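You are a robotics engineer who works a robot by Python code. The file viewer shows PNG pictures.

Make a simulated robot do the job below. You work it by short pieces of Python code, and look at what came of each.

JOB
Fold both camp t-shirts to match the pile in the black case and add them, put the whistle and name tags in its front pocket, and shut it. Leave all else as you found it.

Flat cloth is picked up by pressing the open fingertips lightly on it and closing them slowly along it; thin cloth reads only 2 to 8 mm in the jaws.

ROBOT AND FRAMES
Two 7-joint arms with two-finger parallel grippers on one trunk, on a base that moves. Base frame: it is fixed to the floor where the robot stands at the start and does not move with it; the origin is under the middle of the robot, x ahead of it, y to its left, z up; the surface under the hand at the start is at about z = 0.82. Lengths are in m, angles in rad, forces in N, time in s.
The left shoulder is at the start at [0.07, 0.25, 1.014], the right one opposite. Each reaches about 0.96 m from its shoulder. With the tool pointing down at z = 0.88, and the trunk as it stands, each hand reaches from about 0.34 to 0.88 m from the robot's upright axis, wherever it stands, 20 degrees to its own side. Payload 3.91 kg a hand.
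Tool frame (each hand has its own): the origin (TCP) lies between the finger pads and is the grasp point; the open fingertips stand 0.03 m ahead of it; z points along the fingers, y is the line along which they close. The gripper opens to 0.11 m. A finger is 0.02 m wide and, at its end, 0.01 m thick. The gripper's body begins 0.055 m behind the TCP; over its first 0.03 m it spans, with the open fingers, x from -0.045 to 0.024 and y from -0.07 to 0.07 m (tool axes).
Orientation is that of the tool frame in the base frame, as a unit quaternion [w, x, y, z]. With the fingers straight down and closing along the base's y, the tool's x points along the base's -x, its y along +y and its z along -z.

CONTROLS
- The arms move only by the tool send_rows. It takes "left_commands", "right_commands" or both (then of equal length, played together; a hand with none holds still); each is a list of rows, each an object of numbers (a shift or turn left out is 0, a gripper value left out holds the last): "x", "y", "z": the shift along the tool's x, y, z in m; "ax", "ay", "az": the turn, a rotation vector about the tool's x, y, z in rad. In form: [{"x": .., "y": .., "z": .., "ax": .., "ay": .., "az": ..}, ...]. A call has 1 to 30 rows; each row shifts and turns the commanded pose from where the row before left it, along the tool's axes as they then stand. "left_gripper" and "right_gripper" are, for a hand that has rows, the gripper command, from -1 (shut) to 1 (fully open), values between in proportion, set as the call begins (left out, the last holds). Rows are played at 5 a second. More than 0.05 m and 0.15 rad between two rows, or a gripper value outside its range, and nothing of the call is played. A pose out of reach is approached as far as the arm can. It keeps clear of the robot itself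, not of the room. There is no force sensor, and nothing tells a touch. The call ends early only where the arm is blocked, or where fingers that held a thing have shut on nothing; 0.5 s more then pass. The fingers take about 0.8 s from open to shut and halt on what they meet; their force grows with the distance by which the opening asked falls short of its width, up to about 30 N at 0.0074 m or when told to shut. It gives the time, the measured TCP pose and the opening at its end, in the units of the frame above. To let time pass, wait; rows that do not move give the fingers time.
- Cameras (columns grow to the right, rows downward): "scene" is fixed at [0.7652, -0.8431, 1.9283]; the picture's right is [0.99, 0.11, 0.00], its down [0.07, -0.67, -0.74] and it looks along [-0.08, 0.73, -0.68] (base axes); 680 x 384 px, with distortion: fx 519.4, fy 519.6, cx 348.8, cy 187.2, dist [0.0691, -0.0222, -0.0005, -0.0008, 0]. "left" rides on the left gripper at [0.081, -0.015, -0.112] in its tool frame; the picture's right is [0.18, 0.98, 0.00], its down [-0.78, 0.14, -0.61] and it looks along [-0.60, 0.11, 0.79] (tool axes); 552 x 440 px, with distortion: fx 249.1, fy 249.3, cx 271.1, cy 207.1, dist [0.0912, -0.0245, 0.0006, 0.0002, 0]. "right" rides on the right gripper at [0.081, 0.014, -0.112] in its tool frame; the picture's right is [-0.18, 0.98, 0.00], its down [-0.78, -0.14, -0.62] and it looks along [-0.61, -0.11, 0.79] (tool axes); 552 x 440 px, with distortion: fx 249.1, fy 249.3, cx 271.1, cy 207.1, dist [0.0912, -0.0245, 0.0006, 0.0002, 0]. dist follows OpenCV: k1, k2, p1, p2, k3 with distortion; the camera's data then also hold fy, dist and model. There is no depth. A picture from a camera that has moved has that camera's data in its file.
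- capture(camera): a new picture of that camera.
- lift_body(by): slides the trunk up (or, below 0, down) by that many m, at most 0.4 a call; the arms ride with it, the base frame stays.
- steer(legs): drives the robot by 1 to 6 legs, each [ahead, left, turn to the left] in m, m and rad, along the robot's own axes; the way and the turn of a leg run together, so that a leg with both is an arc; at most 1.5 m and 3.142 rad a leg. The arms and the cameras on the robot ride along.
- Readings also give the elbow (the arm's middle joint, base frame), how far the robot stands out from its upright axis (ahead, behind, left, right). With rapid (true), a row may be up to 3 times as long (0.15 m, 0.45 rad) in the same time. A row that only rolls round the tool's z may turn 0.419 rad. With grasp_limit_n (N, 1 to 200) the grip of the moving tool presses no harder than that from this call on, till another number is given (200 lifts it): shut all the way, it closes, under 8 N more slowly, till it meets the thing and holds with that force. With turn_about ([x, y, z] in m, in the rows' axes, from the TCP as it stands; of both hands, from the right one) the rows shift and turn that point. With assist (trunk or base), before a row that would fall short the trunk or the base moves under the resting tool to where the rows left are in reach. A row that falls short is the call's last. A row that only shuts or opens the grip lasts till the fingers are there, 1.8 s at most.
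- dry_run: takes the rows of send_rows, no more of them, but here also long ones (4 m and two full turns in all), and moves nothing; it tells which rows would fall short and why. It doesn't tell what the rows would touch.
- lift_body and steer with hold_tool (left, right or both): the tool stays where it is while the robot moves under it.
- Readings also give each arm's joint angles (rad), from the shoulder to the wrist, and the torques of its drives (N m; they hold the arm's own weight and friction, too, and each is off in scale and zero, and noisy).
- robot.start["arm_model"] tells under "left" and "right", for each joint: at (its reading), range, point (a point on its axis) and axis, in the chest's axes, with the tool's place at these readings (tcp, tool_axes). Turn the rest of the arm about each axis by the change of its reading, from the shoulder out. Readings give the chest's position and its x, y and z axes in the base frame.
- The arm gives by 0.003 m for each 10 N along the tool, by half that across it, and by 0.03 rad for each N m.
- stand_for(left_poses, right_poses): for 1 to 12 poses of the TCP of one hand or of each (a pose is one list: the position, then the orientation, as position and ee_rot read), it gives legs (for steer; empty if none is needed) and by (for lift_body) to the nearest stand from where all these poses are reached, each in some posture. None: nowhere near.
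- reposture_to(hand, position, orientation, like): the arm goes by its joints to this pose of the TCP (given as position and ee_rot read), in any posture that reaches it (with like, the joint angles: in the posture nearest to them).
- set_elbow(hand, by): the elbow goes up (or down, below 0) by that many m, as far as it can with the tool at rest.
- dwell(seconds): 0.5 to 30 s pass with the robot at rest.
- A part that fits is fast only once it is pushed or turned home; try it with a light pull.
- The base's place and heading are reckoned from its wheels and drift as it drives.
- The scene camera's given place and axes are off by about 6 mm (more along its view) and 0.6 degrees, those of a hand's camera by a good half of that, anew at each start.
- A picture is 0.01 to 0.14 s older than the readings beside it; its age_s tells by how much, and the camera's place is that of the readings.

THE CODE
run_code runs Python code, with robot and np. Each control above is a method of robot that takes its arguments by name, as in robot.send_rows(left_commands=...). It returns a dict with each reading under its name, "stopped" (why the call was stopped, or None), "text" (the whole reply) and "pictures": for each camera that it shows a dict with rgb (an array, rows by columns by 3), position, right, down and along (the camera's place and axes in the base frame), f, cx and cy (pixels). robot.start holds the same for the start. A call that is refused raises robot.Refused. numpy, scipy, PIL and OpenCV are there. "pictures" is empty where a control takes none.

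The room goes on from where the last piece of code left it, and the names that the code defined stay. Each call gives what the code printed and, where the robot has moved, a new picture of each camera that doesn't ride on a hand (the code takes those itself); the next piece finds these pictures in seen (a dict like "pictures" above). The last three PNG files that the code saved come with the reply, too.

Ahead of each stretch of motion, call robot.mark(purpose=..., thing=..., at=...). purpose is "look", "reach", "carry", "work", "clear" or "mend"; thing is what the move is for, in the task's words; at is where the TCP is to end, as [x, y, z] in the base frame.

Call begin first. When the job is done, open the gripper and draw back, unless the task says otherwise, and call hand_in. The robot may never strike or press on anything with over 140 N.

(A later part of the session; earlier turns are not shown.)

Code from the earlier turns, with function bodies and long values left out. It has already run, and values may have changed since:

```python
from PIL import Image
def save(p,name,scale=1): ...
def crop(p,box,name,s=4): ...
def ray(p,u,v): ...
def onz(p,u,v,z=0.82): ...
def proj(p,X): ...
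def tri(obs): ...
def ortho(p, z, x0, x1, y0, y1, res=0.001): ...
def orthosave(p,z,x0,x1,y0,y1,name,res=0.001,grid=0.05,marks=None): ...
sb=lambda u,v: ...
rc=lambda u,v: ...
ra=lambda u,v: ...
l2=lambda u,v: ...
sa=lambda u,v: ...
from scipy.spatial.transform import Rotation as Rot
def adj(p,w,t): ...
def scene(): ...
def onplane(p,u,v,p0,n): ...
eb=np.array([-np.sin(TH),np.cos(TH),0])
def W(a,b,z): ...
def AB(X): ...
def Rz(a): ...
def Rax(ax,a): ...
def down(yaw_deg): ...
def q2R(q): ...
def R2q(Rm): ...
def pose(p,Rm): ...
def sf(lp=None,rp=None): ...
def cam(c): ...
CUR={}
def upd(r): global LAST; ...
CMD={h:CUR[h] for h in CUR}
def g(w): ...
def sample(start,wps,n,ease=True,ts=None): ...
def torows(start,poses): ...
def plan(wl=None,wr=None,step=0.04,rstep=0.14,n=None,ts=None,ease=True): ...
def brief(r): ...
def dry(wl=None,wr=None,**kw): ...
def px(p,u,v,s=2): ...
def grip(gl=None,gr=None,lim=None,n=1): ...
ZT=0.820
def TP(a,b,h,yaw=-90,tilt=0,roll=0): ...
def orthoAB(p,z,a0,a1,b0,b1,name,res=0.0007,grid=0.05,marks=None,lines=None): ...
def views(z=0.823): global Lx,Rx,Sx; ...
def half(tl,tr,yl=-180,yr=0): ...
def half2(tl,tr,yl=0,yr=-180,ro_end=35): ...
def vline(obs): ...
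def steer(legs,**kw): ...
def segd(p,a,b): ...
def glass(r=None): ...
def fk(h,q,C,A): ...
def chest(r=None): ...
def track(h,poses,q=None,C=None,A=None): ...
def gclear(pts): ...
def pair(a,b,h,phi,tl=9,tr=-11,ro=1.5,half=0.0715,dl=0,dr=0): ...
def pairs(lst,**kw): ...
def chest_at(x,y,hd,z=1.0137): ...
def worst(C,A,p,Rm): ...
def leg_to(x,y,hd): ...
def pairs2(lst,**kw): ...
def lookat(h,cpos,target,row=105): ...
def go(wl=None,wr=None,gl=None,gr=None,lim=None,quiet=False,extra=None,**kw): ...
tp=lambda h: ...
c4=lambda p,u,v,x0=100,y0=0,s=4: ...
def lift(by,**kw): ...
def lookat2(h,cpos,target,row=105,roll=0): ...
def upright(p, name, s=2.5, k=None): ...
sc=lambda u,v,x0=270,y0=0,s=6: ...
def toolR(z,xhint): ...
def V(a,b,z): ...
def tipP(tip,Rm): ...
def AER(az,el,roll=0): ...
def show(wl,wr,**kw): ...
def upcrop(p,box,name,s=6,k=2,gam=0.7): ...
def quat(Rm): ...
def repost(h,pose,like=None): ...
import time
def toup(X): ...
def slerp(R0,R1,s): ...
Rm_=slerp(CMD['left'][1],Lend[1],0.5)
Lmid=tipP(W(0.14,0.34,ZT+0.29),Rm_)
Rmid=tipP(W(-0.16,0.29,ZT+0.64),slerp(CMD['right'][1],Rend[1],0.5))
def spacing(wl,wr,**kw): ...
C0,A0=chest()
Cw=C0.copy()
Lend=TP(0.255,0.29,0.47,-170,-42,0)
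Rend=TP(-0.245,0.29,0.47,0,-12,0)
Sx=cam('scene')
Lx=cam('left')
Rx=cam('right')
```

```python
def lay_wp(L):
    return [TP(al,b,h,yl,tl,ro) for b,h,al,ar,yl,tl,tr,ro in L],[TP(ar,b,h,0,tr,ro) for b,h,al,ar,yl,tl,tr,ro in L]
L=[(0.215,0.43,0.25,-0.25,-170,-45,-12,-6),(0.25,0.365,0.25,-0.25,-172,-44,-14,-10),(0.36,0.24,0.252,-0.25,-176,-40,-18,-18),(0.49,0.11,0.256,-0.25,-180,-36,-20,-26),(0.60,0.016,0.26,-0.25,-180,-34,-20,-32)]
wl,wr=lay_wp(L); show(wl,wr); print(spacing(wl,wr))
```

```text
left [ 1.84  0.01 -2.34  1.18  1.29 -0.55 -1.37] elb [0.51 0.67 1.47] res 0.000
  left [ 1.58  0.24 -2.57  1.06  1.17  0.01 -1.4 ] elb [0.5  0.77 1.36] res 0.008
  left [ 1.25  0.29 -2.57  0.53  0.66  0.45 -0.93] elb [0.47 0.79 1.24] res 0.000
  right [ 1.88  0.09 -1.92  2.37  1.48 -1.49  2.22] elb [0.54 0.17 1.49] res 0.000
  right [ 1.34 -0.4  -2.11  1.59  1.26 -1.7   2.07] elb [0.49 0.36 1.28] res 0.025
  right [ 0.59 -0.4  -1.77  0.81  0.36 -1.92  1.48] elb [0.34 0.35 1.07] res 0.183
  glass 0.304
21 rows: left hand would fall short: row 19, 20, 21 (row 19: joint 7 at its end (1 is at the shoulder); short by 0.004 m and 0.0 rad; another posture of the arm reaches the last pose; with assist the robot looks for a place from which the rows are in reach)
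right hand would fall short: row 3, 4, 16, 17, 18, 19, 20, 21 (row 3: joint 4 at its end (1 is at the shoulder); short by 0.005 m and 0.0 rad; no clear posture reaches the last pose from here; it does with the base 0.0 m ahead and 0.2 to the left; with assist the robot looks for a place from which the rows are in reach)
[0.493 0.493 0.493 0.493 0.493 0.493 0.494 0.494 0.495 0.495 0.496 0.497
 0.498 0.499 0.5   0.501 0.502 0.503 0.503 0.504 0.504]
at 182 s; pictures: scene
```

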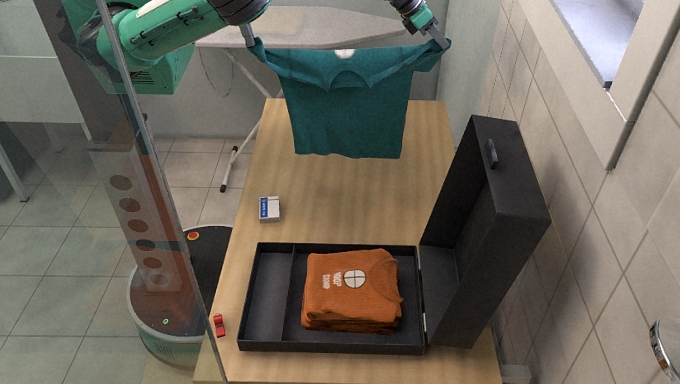

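```python
L1=[(0.225,0.425,0.255,-0.24,-168,-45,-8,-4),(0.255,0.355,0.255,-0.24,-168,-44,-10,-8),(0.365,0.215,0.255,-0.242,-168,-40,-14,-16)]
wl,wr=lay_wp(L1); show(wl,wr)
poses,_=plan(wl,wr); ql=track('left',poses['left'])[-1][0]; qr=track('right',poses['right'])[-1][0]
x0,y0,h0=LAST['robot x, y, heading']
for zt in (1.375,1.275,1.175):
    C,A=chest_at(x0-0.015-0.18*0.078,y0+0.18,h0,zt)
    L2=[(0.545,0.215,0.24,-0.257,-168,-40,-14,-16),(0.58,0.11,0.248,-0.252,-170,-36,-18,-26),(0.61,0.016,0.255,-0.25,-172,-32,-20,-32)]
    a_,b_=lay_wp(L2)
    for h,w,q in (('left',a_,ql),('right',b_,qr)):
        o=track(h,[p for p in w for k in range(3)],q=q,C=C,A=A)[-1]; print(zt,h,o[0].round(2),o[1][3].round(2),'%.3f'%o[2])
```

```text
  left [ 1.89 -0.12 -2.27  1.05  1.44 -0.73 -1.46] elb [0.5  0.62 1.49] res 0.000
  left [ 1.78  0.02 -2.37  1.15  1.24 -0.52 -1.26] elb [0.51 0.68 1.44] res 0.000
  left [ 1.7   0.11 -2.39  1.17  1.14 -0.41 -1.21] elb [0.51 0.72 1.41] res 0.000
  right [ 1.96  0.44 -1.78  2.47  1.66 -1.45  1.97] elb [0.51 0.03 1.51] res 0.000
  right [ 1.78  0.07 -1.97  2.28  1.43 -1.45  2.18] elb [0.55 0.18 1.45] res 0.000
  right [ 1.68 -0.12 -2.04  2.1   1.39 -1.47  2.2 ] elb [0.54 0.25 1.41] res 0.000
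  glass 0.302
12 rows: every row is in reach
1.375 left [ 1.2   0.01 -2.57  0.38  0.36  0.36 -0.37] [0.45 0.86 1.21] 0.000
1.375 right [ 1.17 -0.4  -2.31  1.43  1.17 -1.63  2.  ] [0.44 0.54 1.22] 0.001
1.275 left [ 1.31  0.28 -1.96  0.84  1.98 -0.32 -2.5 ] [0.45 0.96 1.17] 0.000
1.275 right [ 1.4  -0.4  -2.2   1.65  1.34 -1.68  2.06] [0.46 0.54 1.2 ] 0.001
1.175 left [ 1.53  0.35 -2.06  1.05  1.91 -0.35 -2.27] [0.45 0.99 1.15] 0.000
1.175 right [ 1.67 -0.4  -2.07  1.79  1.55 -1.68  2.08] [0.47 0.54 1.2 ] 0.001
at 182 s; pictures: scene
```

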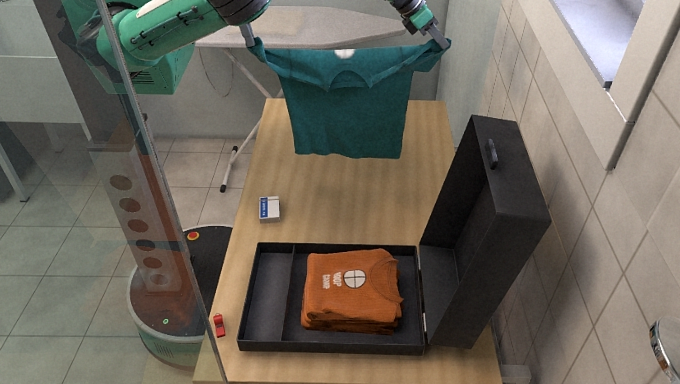

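```python
L1=[(0.225,0.425,0.255,-0.24,-168,-45,-8,-4),(0.255,0.355,0.255,-0.24,-168,-44,-10,-8),(0.355,0.215,0.255,-0.242,-168,-40,-14,-16)]
wl,wr=lay_wp(L1)
robot.mark(purpose='work',thing='teal camp t-shirt (lay it face down)',at=TP(0.255,0.61,0.016,-172,-32,-32)[0].tolist())
r=go(wl,wr,n=15)
if not r['stopped']:
    r=steer([[-0.012,0.19,0]])
Sx=cam('scene'); crop(Sx,(200,0,500,240),'c.png',4)
```

```text
t 186.6 stopped None
  left ab [0.2359 0.3612 1.0582] err [ 0.0002 -0.0001  0.0011] rot 0.005 w 0.0026 j [1.597, 0.19, -2.138, 1.171, 1.045, -0.56, -1.344] elb [0.5061, 0.7451, 1.3752]
  right ab [-0.2491  0.3653  1.0619] err [-0.      0.0023 -0.0011] rot 0.008 w 0.0026 j [1.679, -0.103, -2.04, 2.129, 1.372, -1.485, 2.224] elb [0.5421, 0.246, 1.4089]
t 188.8 stopped None
  left ab [0.2254 0.5534 1.0576] err [0. 0. 0.] rot 0.000 w 0.0026 j [1.595, 0.19, -2.138, 1.168, 1.045, -0.559, -1.346] elb [0.4789, 0.935, 1.3741]
  right ab [-0.2599  0.5568  1.0621] err [0. 0. 0.] rot 0.000 w 0.0026 j [1.679, -0.103, -2.04, 2.129, 1.372, -1.485, 2.222] elb [0.516, 0.437, 1.4089]
[0.0378, 0.5898, 0.075]
at 189 s; pictures: scene, c.png
```

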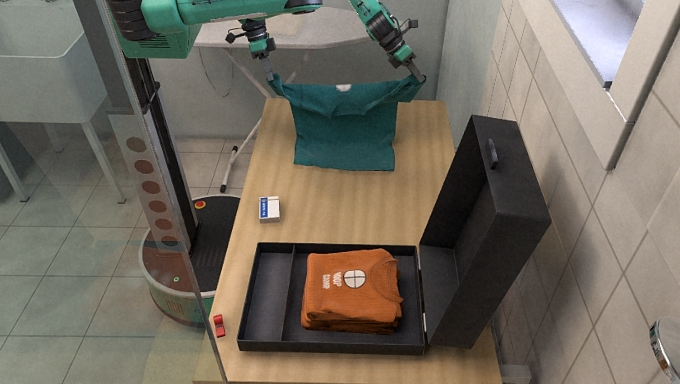

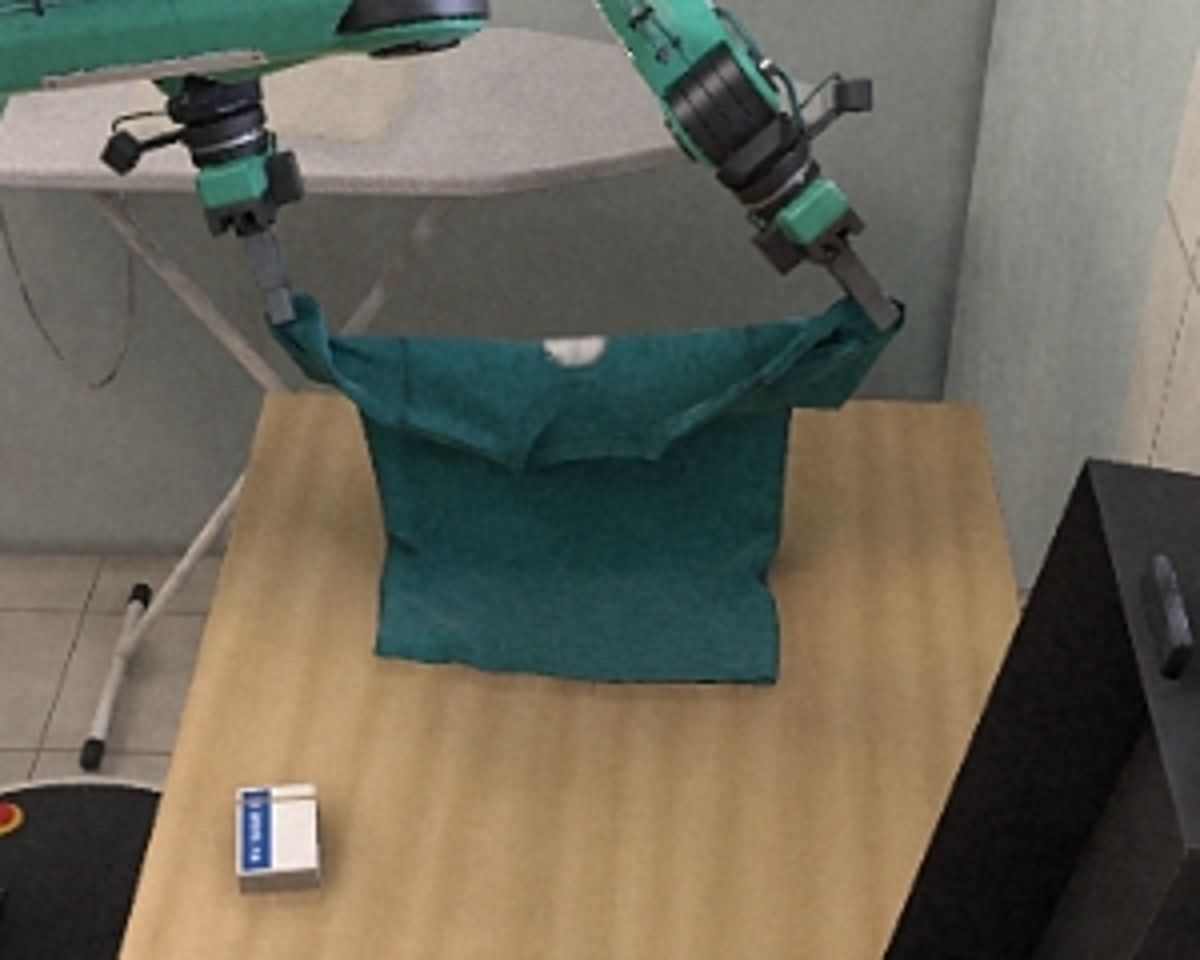

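```python
for u,v in ((375,655),(775,684),(570,682),(388,545),(770,575)):
    print(AB(onz(*sc(u,v,200,0,4),0.823)))
for u,v in ((265,395),(980,405)): print('table',AB(onz(*sc(u,v,200,0,4),0.82)))
```

```text
[-0.1832  0.3673  0.823 ]
[0.1468 0.3407 0.823 ]
[-0.0207  0.3381  0.823 ]
[-0.1873  0.5182  0.823 ]
[0.1479 0.4859 0.823 ]
table [-0.3296  0.7572  0.82  ]
table [0.3595 0.7623 0.82  ]
at 189 s; pictures: none, as the robot has not moved
```

```python
L0=[(0.47,0.34,0.243,-0.253,-168,-43,-10,-8),(0.365,0.42,0.243,-0.253,-168,-46,-8,0)]
wl,wr=lay_wp(L0); show(wl,wr)
poses,_=plan(wl,wr); ql=track('left',poses['left'])[-1][0]; qr=track('right',poses['right'])[-1][0]
x0,y0,h0=LAST['robot x, y, heading']
for dy in (-0.12,):
  for zt in (1.27,1.17,1.07):
    C,A=chest_at(x0-dy*0.078,y0+dy,h0,zt)
    for ro in (-10,-25):
        L2=[(0.3,0.3,0.24,-0.257,-168,-40,-14,-16),(0.45,0.17,0.248,-0.252,-170,-36,-18,ro),(0.6,0.025,0.255,-0.25,-172,-32,-20,ro)]
        a_,b_=lay_wp(L2)
        for h,w,q in (('left',a_,ql),('right',b_,qr)):
            o=track(h,[p for p in w for k in range(6)],q=q,C=C,A=A)[-1]; print(zt,ro,h,o[0].round(2),o[1][3].round(2),'%.3f'%o[2])
```

```text
left [ 1.75  0.06 -2.11  1.15  1.19 -0.76 -1.44] elb [0.49 0.88 1.43] res 0.000
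  left [ 1.81 -0.15 -2.06  0.96  1.3  -0.93 -1.57] elb [0.48 0.8  1.46] res 0.000
  left [ 1.8  -0.28 -2.04  0.77  1.35 -1.   -1.68] elb [0.47 0.75 1.45] res 0.000
  right [ 1.85  0.22 -1.85  2.37  1.53 -1.46  2.11] elb [0.51 0.31 1.48] res 0.000
  right [ 1.97  0.61 -1.72  2.51  1.7  -1.45  1.88] elb [0.46 0.16 1.5 ] res 0.007
  right [ 2.02  0.84 -1.67  2.51  1.79 -1.47  1.71] elb [0.41 0.09 1.5 ] res 0.026
  glass 0.413
9 rows: right hand would fall short: row 7, 8, 9 (row 7: joint 4 at its end (1 is at the shoulder); short by 0.008 m and 0.017 rad; the last pose is in reach with the trunk moved by -0.05 m; with assist the robot looks for a place from which the rows are in reach)
1.27 -10 left [ 1.47  0.37 -2.15  0.99  1.49 -0.47 -2.1 ] [0.46 0.88 1.22] 0.000
1.27 -10 right [ 1.35 -0.4  -2.03  1.62  1.12 -1.54  2.12] [0.47 0.42 1.18] 0.001
1.27 -25 left [ 1.38  0.46 -2.    0.96  1.9  -0.37 -2.51] [0.45 0.91 1.19] 0.000
1.27 -25 right [ 1.04 -0.4  -1.87  1.42  0.92 -1.96  1.84] [0.43 0.42 1.09] 0.018
1.17 -10 left [ 1.61  0.46 -2.07  1.15  1.48 -0.63 -2.1 ] [0.45 0.91 1.18] 0.000
1.17 -10 right [ 1.6  -0.4  -1.91  1.73  1.34 -1.56  2.14] [0.48 0.43 1.18] 0.003
1.17 -25 left [ 1.51  0.55 -1.93  1.13  1.73 -0.51 -2.32] [0.43 0.94 1.14] 0.000
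1.17 -25 right [ 1.29 -0.4  -1.78  1.55  1.18 -2.01  1.93] [0.47 0.43 1.07] 0.031
1.07 -10 left [ 1.73  0.51 -1.98  1.22  1.53 -0.78 -2.15] [0.44 0.93 1.12] 0.000
1.07 -10 right [ 1.97 -0.4  -1.82  1.78  1.65 -1.43  2.1 ] [0.46 0.42 1.21] 0.004
1.07 -25 left [ 1.63  0.6  -1.85  1.21  1.71 -0.67 -2.28] [0.42 0.96 1.09] 0.000
1.07 -25 right [ 1.62 -0.4  -1.7   1.61  1.5  -1.96  1.98] [0.48 0.43 1.09] 0.042
at 189 s; pictures: scene
```

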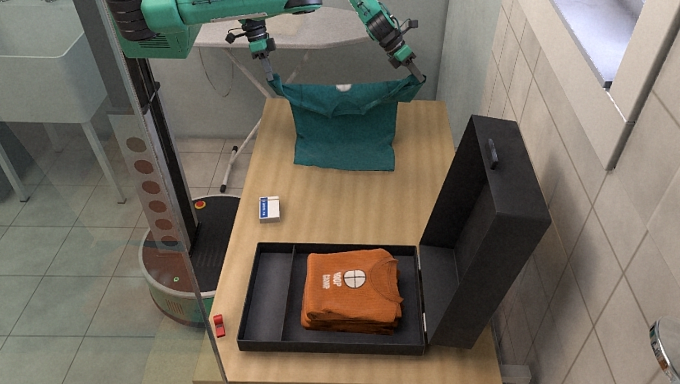

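```python
L0=[(0.49,0.33,0.249,-0.249,-168,-43,-8,-8),(0.405,0.42,0.252,-0.243,-168,-46,-2,0)]
wl,wr=lay_wp(L0); dry(wl,wr)
robot.mark(purpose='mend',thing='teal camp t-shirt (lay it again, farther from the table edge)',at=TP(0.255,0.59,0.02,-172,-32,-20)[0].tolist())
r=go(wl,wr,n=9)
if not r['stopped']:
    r=steer([[0.008,-0.195,0]])
Sx=cam('scene'); crop(Sx,(200,0,500,240),'c.png',4)
```

```text
8 rows: every row is in reach
t 192.0 stopped None
  left ab [0.2284 0.4019 1.2611] err [-0.0017 -0.0032  0.0003] rot 0.005 w 0.0026 j [1.841, -0.178, -2.059, 0.909, 1.323, -0.974, -1.628] elb [0.4729, 0.7869, 1.4699]
  right ab [-0.2443  0.4015  1.2696] err [ 0.0001 -0.0035 -0.0004] rot 0.004 w 0.0026 j [1.955, 0.7, -1.634, 2.447, 1.866, -1.473, 1.719] elb [0.44, 0.1281, 1.4929]
t 194.3 stopped None
  left ab [0.2357 0.2056 1.261 ] err [0. 0. 0.] rot 0.000 w 0.0026 j [1.843, -0.176, -2.059, 0.911, 1.323, -0.972, -1.628] elb [0.4962, 0.592, 1.4699]
  right ab [-0.2375  0.2069  1.2702] err [0. 0. 0.] rot 0.000 w 0.0026 j [1.957, 0.696, -1.632, 2.445, 1.868, -1.473, 1.721] elb [0.4621, -0.0659, 1.4929]
[0.0613, 0.4, 0.076]
at 194 s; pictures: scene, c.png
```

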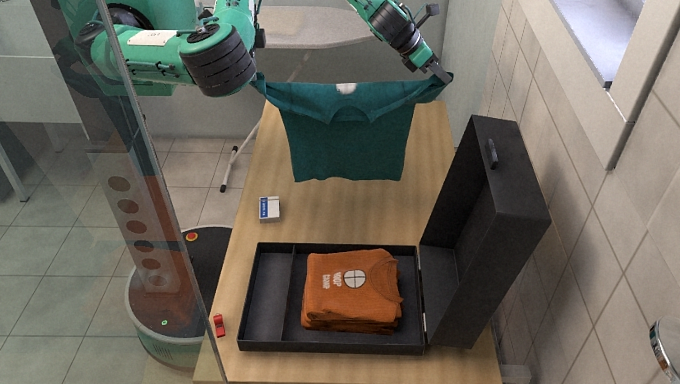

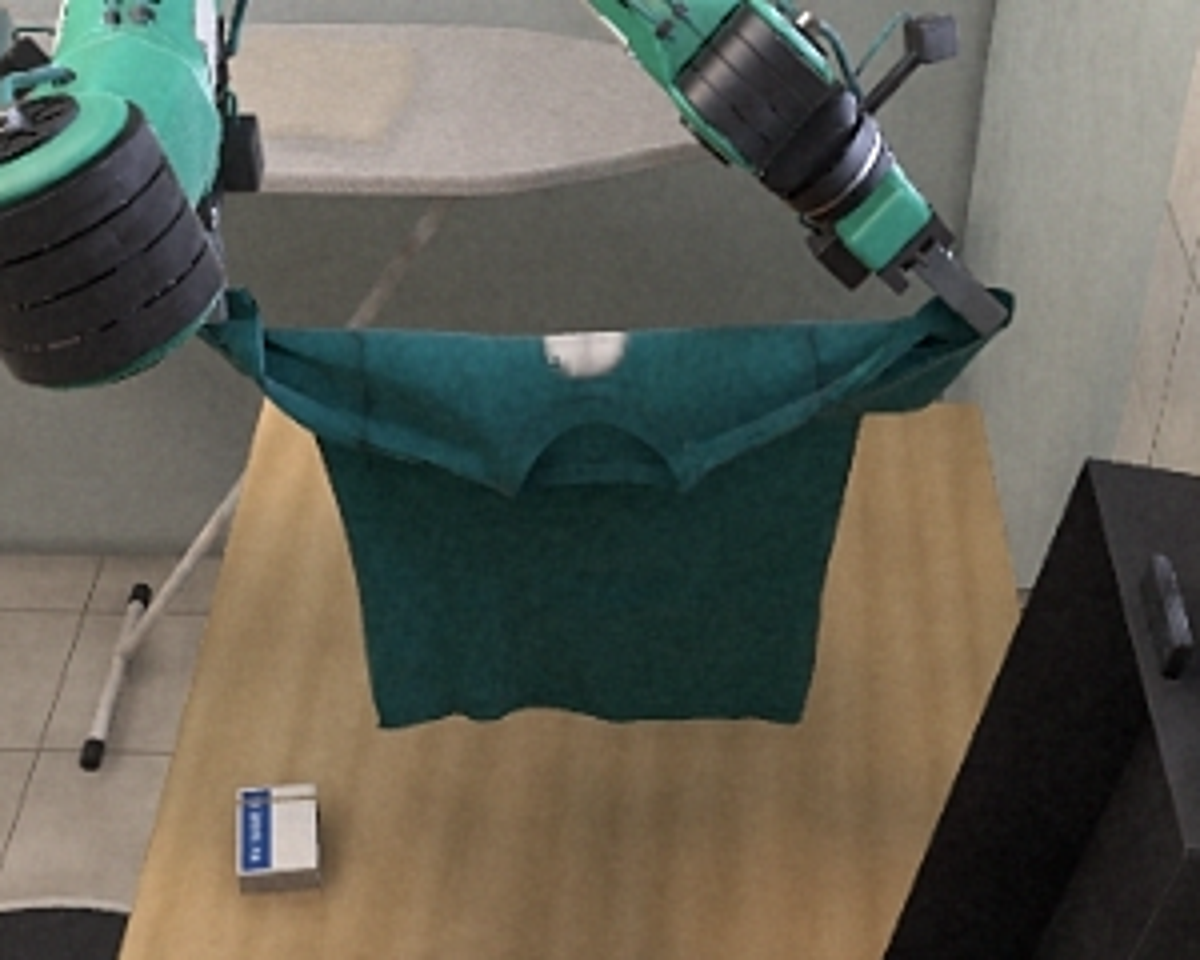

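```python
for u,v in ((380,727),(802,722)):
    o,d=ray(*sc(u,v,200,0,4)); t=((W(0,0.215,0)-o)@eb)/(d@eb); print(AB(o+t*d))
L1=[(0.228,0.365,0.258,-0.238,-168,-45,-6,-5),(0.29,0.30,0.258,-0.24,-168,-43,-10,-9),(0.385,0.215,0.258,-0.242,-168,-40,-14,-12)]
wl,wr=lay_wp(L1); dry(wl,wr)
robot.mark(purpose='work',thing='teal camp t-shirt (lay it face down)',at=TP(0.255,0.59,0.02,-172,-32,-20)[0].tolist())
r=go(wl,wr,n=11)
Sx=cam('scene'); crop(Sx,(200,0,500,240),'c.png',4)
```

```text
[-0.1598  0.215   0.88  ]
[0.1577 0.215  0.8937]
9 rows: every row is in reach
t 201.1 stopped None
  left ab [0.2394 0.3905 1.0574] err [ 0.0006  0.0008 -0.0001] rot 0.003 w 0.0026 j [1.62, 0.222, -2.175, 1.176, 1.073, -0.572, -1.408] elb [0.5, 0.7528, 1.3819]
  right ab [-0.2492  0.3922  1.0637] err [-0.      0.0011  0.0002] rot 0.006 w 0.0026 j [1.628, -0.105, -1.977, 2.084, 1.333, -1.496, 2.199] elb [0.5391, 0.242, 1.3881]
at 201 s; pictures: scene, c.png
```

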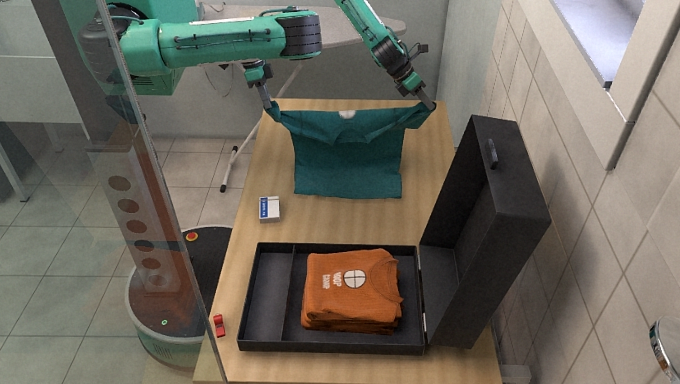

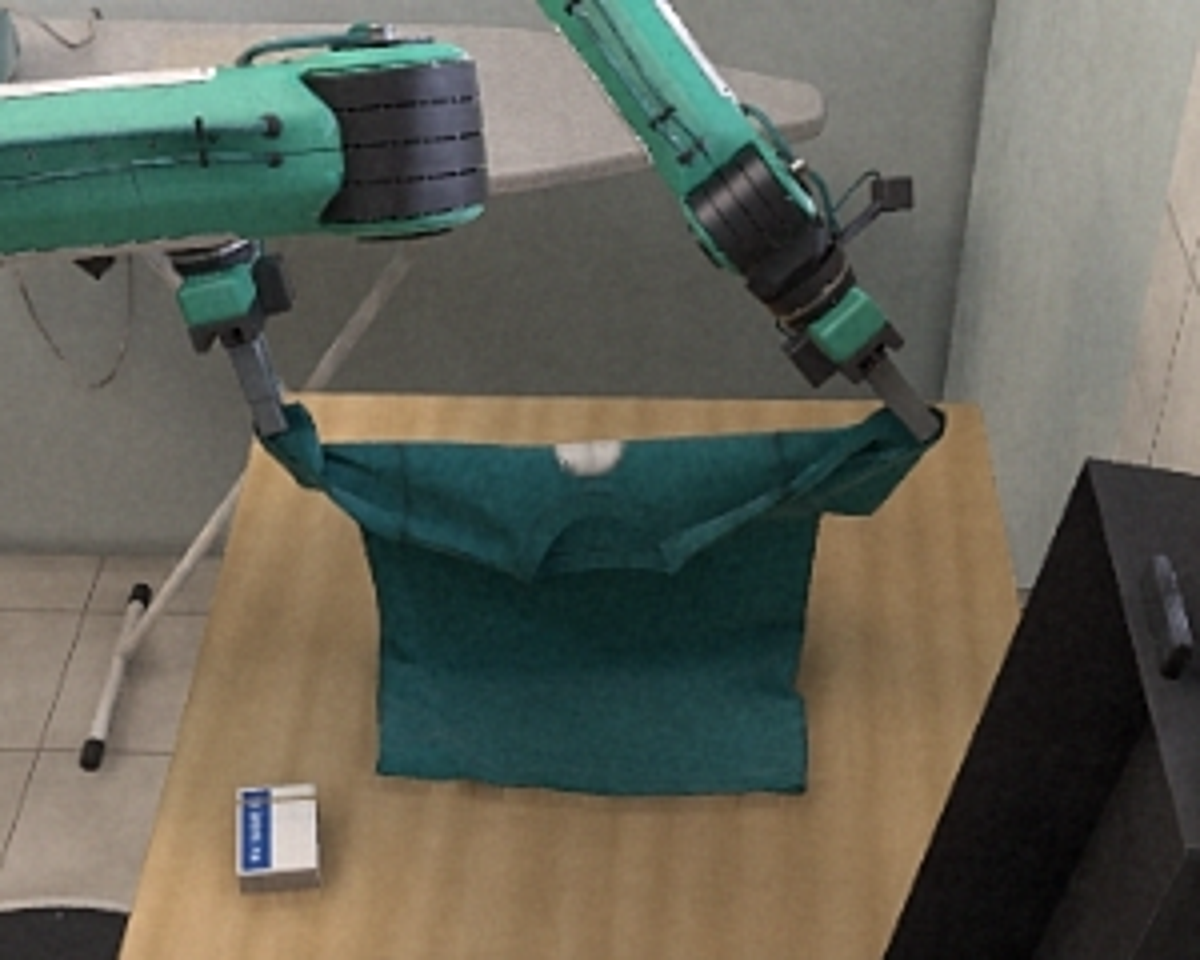

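```python
r=lift(-0.10)
r=steer([[-0.005,0.115,0]])
L2=[(0.545,0.07,0.258,-0.246,-170,-34,-20,-18),(0.59,0.022,0.26,-0.247,-172,-30,-24,-20)]
wl,wr=lay_wp(L2); show(wl,wr); print(spacing(wl,wr))
Sx=cam('scene'); crop(Sx,(200,0,500,240),'c.png',4)
```

```text
t 203.7 stopped None
  left ab [0.239  0.3904 0.9583] err [0. 0. 0.] rot 0.000 w 0.0026 j [1.62, 0.22, -2.178, 1.173, 1.072, -0.569, -1.405] elb [0.5, 0.7519, 1.2829]
  right ab [-0.2498  0.3916  0.9642] err [0. 0. 0.] rot 0.000 w 0.0026 j [1.632, -0.106, -1.986, 2.084, 1.332, -1.485, 2.201] elb [0.5383, 0.243, 1.2921]
t 205.6 stopped None
  left ab [0.2363 0.4987 0.9572] err [0. 0. 0.] rot 0.000 w 0.0026 j [1.618, 0.218, -2.178, 1.169, 1.075, -0.567, -1.407] elb [0.4889, 0.861, 1.2829]
  right ab [-0.2528  0.5027  0.9634] err [0. 0. 0.] rot 0.000 w 0.0026 j [1.632, -0.106, -1.988, 2.084, 1.332, -1.485, 2.201] elb [0.525, 0.353, 1.292]
[0.0518, 0.5072, 0.068]
  left [ 1.54  0.29 -2.17  1.07  1.42 -0.42 -1.81] elb [0.48 0.89 1.25] res 0.000
  left [ 1.47  0.33 -2.12  1.    1.61 -0.41 -2.08] elb [0.48 0.9  1.23] res 0.000
  left [ 1.4   0.35 -2.05  0.93  1.72 -0.43 -2.29] elb [0.47 0.91 1.2 ] res 0.000
  right [ 1.56 -0.32 -2.08  1.87  1.3  -1.54  2.19] elb [0.5  0.43 1.26] res 0.000
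  right [ 1.49 -0.4  -2.13  1.75  1.26 -1.56  2.18] elb [0.48 0.46 1.24] res 0.003
  right [ 1.37 -0.4  -2.13  1.66  1.17 -1.64  2.13] elb [0.48 0.46 1.2 ] res 0.017
  glass 0.66
4 rows: every row is in reach
[0.497 0.498 0.501 0.502]
at 206 s; pictures: scene, c.png
```

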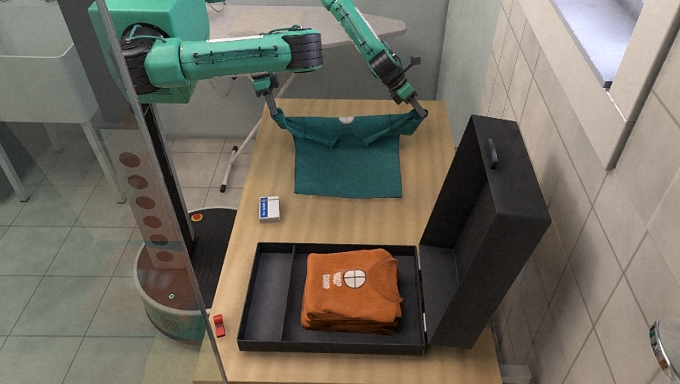

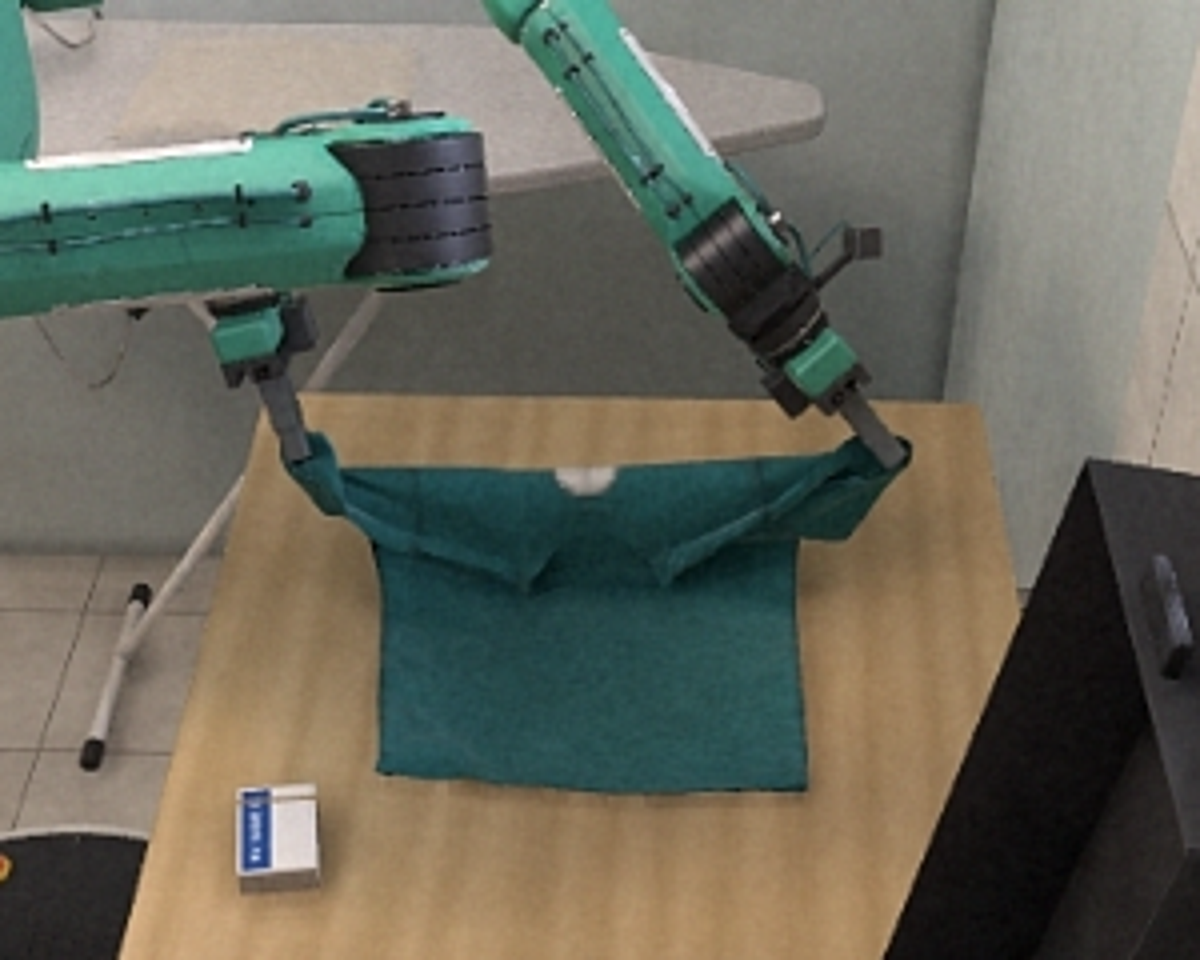

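```python
L2=[(0.545,0.07,0.258,-0.248,-170,-34,-20,-16),(0.588,0.028,0.26,-0.249,-172,-30,-24,-17)]
wl,wr=lay_wp(L2)
r=go(wl,wr,n=6)
grip(0.03,0.03)
wl=[TP(0.25,0.60,0.075,-165,-28,-14),TP(0.16,0.60,0.16,-130,-18,-6)]
wr=[TP(-0.262,0.59,0.075,0,-20,-12),TP(-0.25,0.50,0.16,20,-8,0)]
robot.mark(purpose='clear',thing='teal camp t-shirt',at=wl[-1][0].tolist())
r=go(wl,wr,n=7)
Sx=cam('scene'); Lx=cam('left'); Rx=cam('right'); crop(Sx,(240,70,460,220),'c.png',6); save(Lx,'a.png',2); save(Rx,'b.png',2)
```

```text
t 207.6 stopped None
  left ab [0.2452 0.5972 0.8734] err [0.0001 0.0016 0.0006] rot 0.005 w 0.0026 j [1.421, 0.354, -2.033, 0.969, 1.581, -0.478, -2.178] elb [0.468, 0.9109, 1.2089]
  right ab [-0.2611  0.5962  0.8741] err [ 0.0001  0.0002 -0.0001] rot 0.004 w 0.0026 j [1.33, -0.368, -2.072, 1.719, 1.084, -1.689, 2.152] elb [0.477, 0.4492, 1.178]
t 208.1 stopped None
  left ab [0.2458 0.5962 0.8726] err [ 0.0008  0.0006 -0.0002] rot 0.003 w 0.0294 j [1.421, 0.347, -2.035, 0.962, 1.578, -0.485, -2.178] elb [0.4679, 0.9089, 1.2089]
  right ab [-0.2612  0.596   0.8744] err [-0.      0.      0.0002] rot 0.004 w 0.0304 j [1.33, -0.368, -2.072, 1.719, 1.084, -1.689, 2.15] elb [0.477, 0.4492, 1.178]
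t 210.1 stopped None
  left ab [0.1507 0.6038 1.0082] err [-0.0001  0.0009 -0.0002] rot 0.004 w 0.0294 j [1.761, 0.489, -2.11, 1.433, 1.592, -0.885, -1.272] elb [0.4449, 0.9609, 1.3349]
  right ab [-0.2538  0.5008  1.0104] err [0.0003 0.0008 0.0007] rot 0.003 w 0.0304 j [1.499, 0.101, -1.752, 2.196, 1.279, -1.534, 1.758] elb [0.534, 0.2708, 1.2442]
at 210 s; pictures: scene, c.png, a.png, b.png
```

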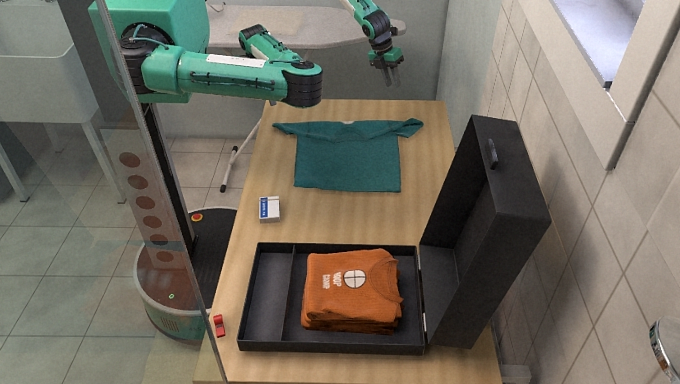

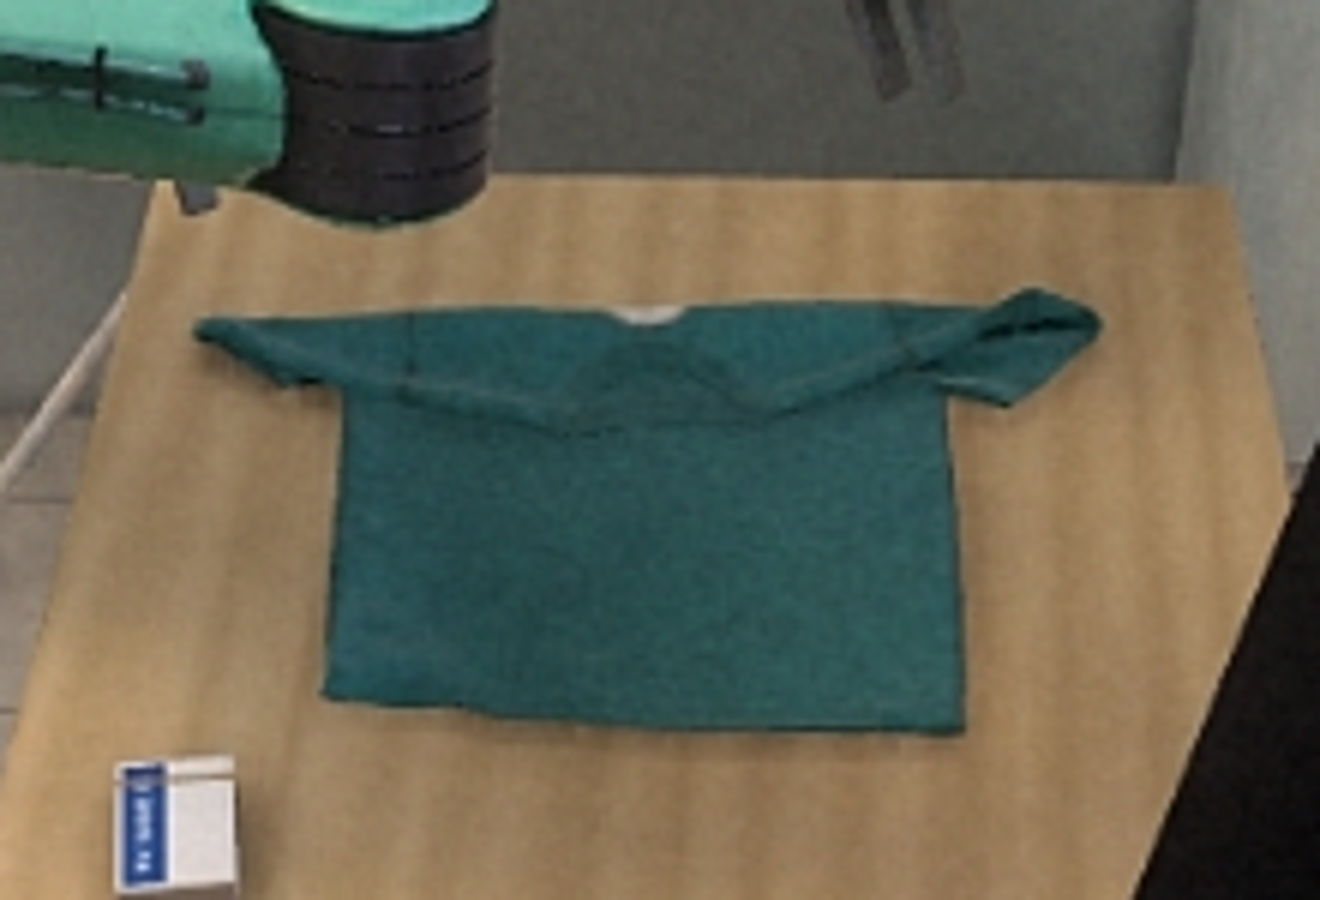

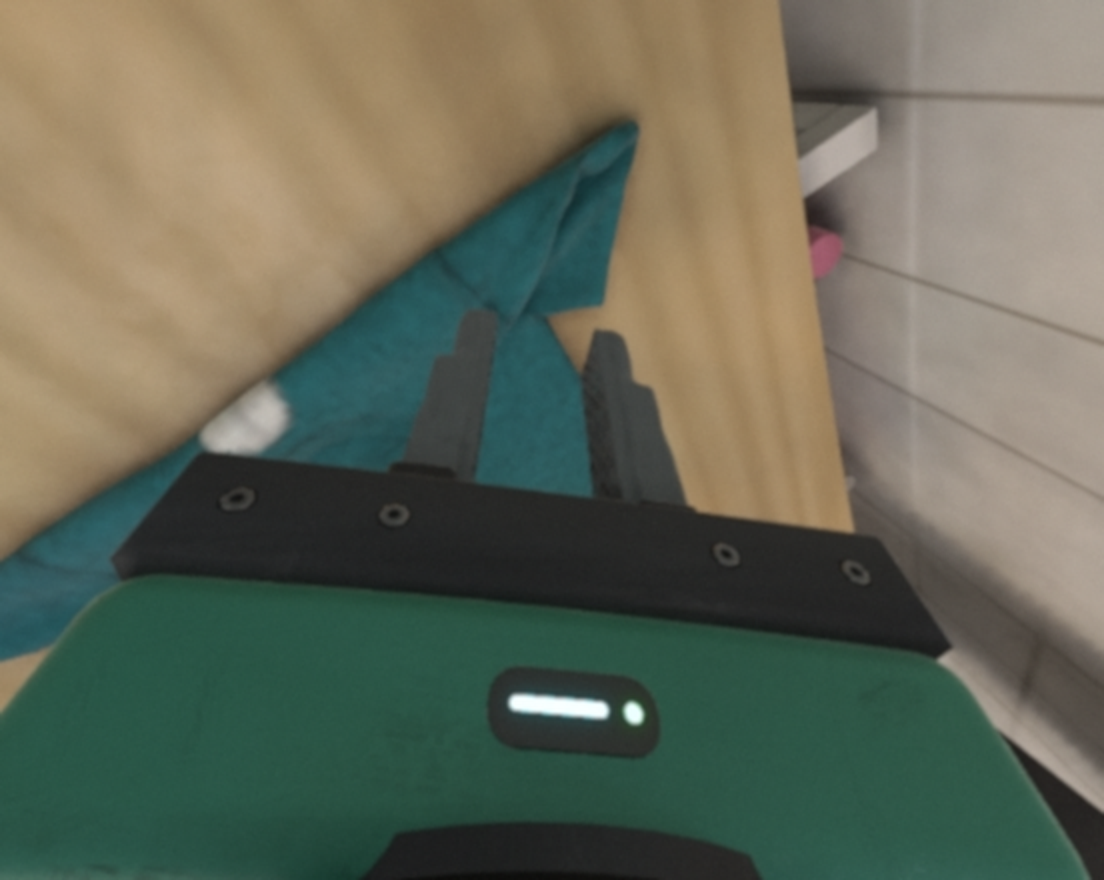

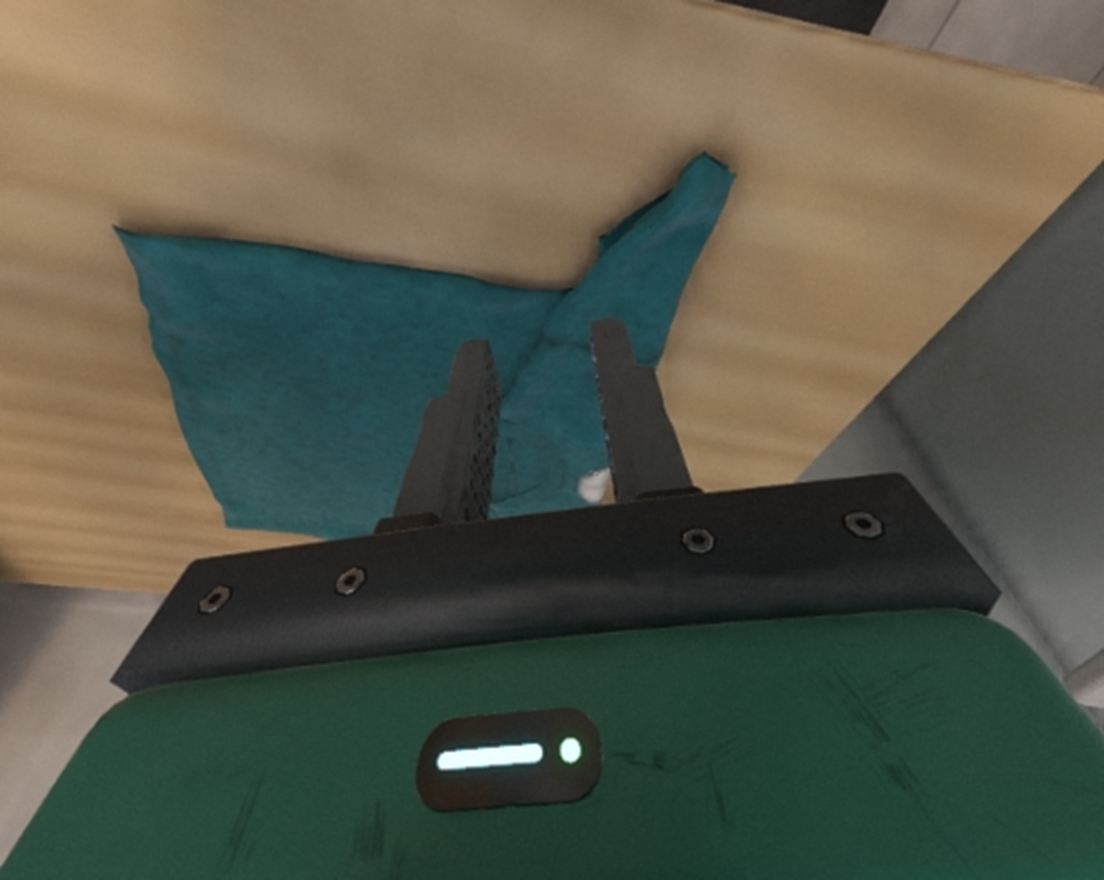

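```python
Sx=cam('scene'); Lx=cam('left'); Rx=cam('right')
orthoAB(Sx,0.826,-0.33,0.33,0.18,0.80,'c.png')
def enh(p,box,name,s=6,lo=2,hi=70):
    A=p['rgb'].astype(float)[box[1]:box[3],box[0]:box[2]]; m=(A[...,1]-A[...,0])>15; gr=A[...,1]+A[...,2]; l,h=np.percentile(gr[m],[0.5,99.5])
    im=Image.fromarray((np.clip((gr-l)/(h-l),0,1)*255).astype(np.uint8)); im.resize((int(im.width*s),int(im.height*s)),Image.BICUBIC).save(name)
enh(Lx,(60,50,330,260),'a.png',5); enh(Rx,(200,60,380,270),'b.png',5)
```

```text
at 210 s; pictures: c.png, a.png, b.png
```

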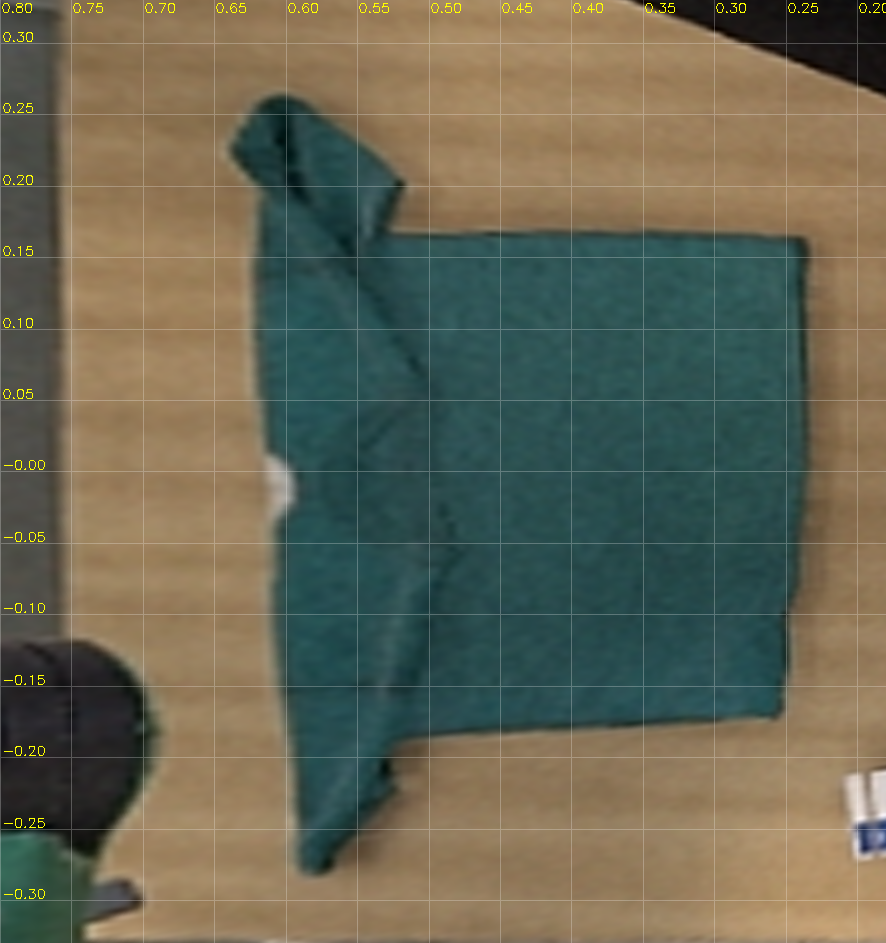

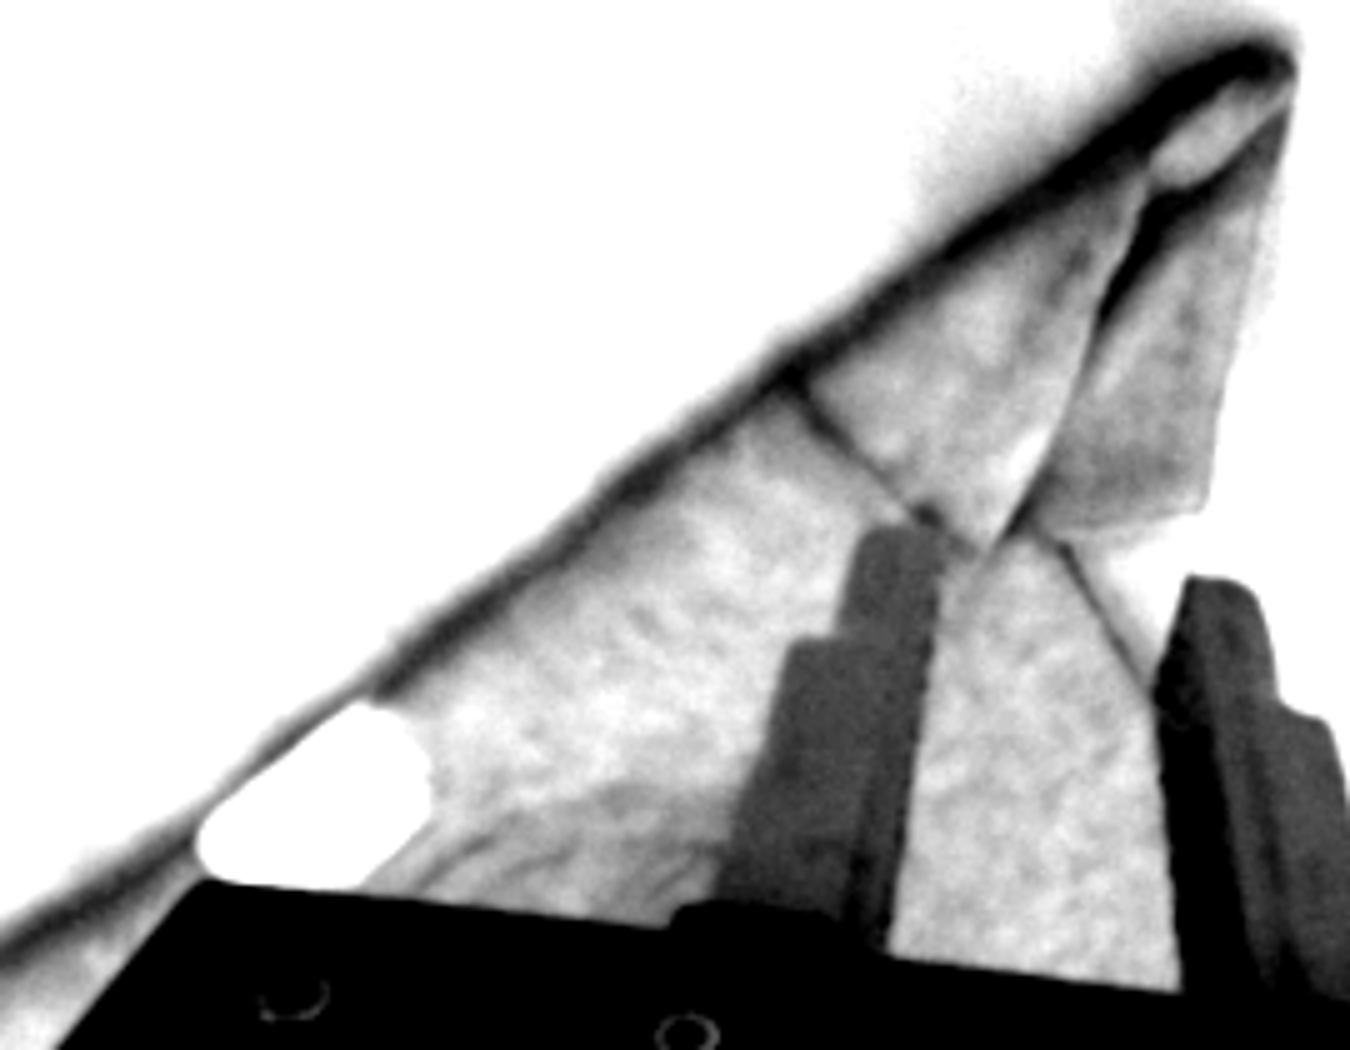

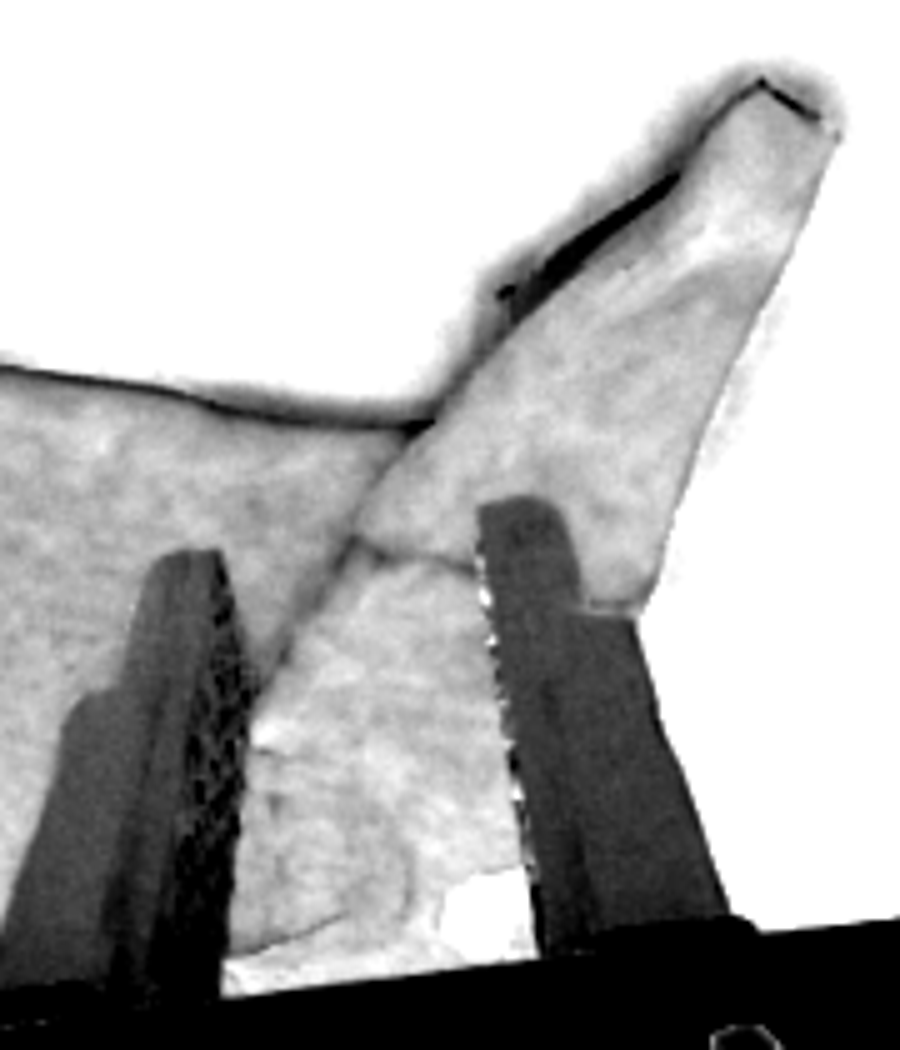

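```python
s6=lambda u,v: sc(u,v,240,70,6)
rb=lambda u,v:(Rx,200+(u+.5)/5-.5,60+(v+.5)/5-.5)
lb=lambda u,v:(Lx,60+(u+.5)/5-.5,50+(v+.5)/5-.5)
for nm,obs in (('near seam',[s6(402,394),rb(357,537)]),('far seam',[s6(908,368),lb(985,555)]),('print low',[s6(650,325),rb(440,920)]),('hem near',[s6(321,695),px(Rx,113,227)]),('hem far',[s6(963,735),px(Rx,225,526)]),('far cuff low',[s6(1008,405),lb(1205,510)]),('far tip',[s6(1102,325),lb(1295,65)])):
    X,res=tri(obs); print(nm,AB(X),res)
orthoAB(Rx,0.83,-0.33,0.1,0.4,0.7,'a.png',0.0004)
x0,y0,h0=LAST['robot x, y, heading']
for zt in (1.275,1.18,1.08,1.0):
    C,A=chest_at(x0,y0,h0,zt); s=''
    for h,p in (('left',TP(0.24,0.61,0,-90,-15)),('left',TP(0.24,0.61,0,-90,-25)),('right',TP(0.15,0.27,0,90,-10)),('left',TP(-0.25,0.61,0,-90,5)),('right',TP(-0.16,0.27,0,90,0)),('left',TP(-0.06,0.61,0.02,-90,-30))):
        q=np.array(LAST[h+'_joint angles']); q[6]=-0.5
        o=track(h,[p]*8,q=q,C=C,A=A)[-1]; s+=' | j4 %.2f r%.3f'%(o[0][3],o[2])
    print(zt,s)
```

```text
near seam [-0.1492  0.5131  0.8331] [0.0029, 0.0029]
far seam [0.1514 0.5402 0.8363] [0.0067, 0.0067]
print low [-0.0061  0.5665  0.8492] [0.0039, 0.0039]
hem near [-0.1699  0.2585  0.8254] [0.003, 0.003]
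hem far [0.1631 0.2337 0.8271] [0.0003, 0.0003]
far cuff low [0.2076 0.5124 0.8325] [0.0054, 0.0054]
far tip [0.2672 0.5922 0.8344] [0.0047, 0.0047]
1.275  | j4 0.72 r0.000 | j4 0.94 r0.000 | j4 1.14 r0.000 | j4 2.24 r0.000 | j4 2.07 r0.000 | j4 2.09 r0.000
1.18  | j4 0.91 r0.000 | j4 1.10 r0.000 | j4 1.27 r0.000 | j4 2.39 r0.000 | j4 2.20 r0.000 | j4 2.23 r0.000
1.08  | j4 1.00 r0.000 | j4 1.19 r0.000 | j4 1.34 r0.000 | j4 2.48 r0.000 | j4 2.28 r0.000 | j4 2.31 r0.000
1.0  | j4 1.01 r0.000 | j4 1.20 r0.000 | j4 1.34 r0.000 | j4 2.48 r0.000 | j4 2.28 r0.000 | j4 2.32 r0.000
at 210 s; pictures: a.png
```

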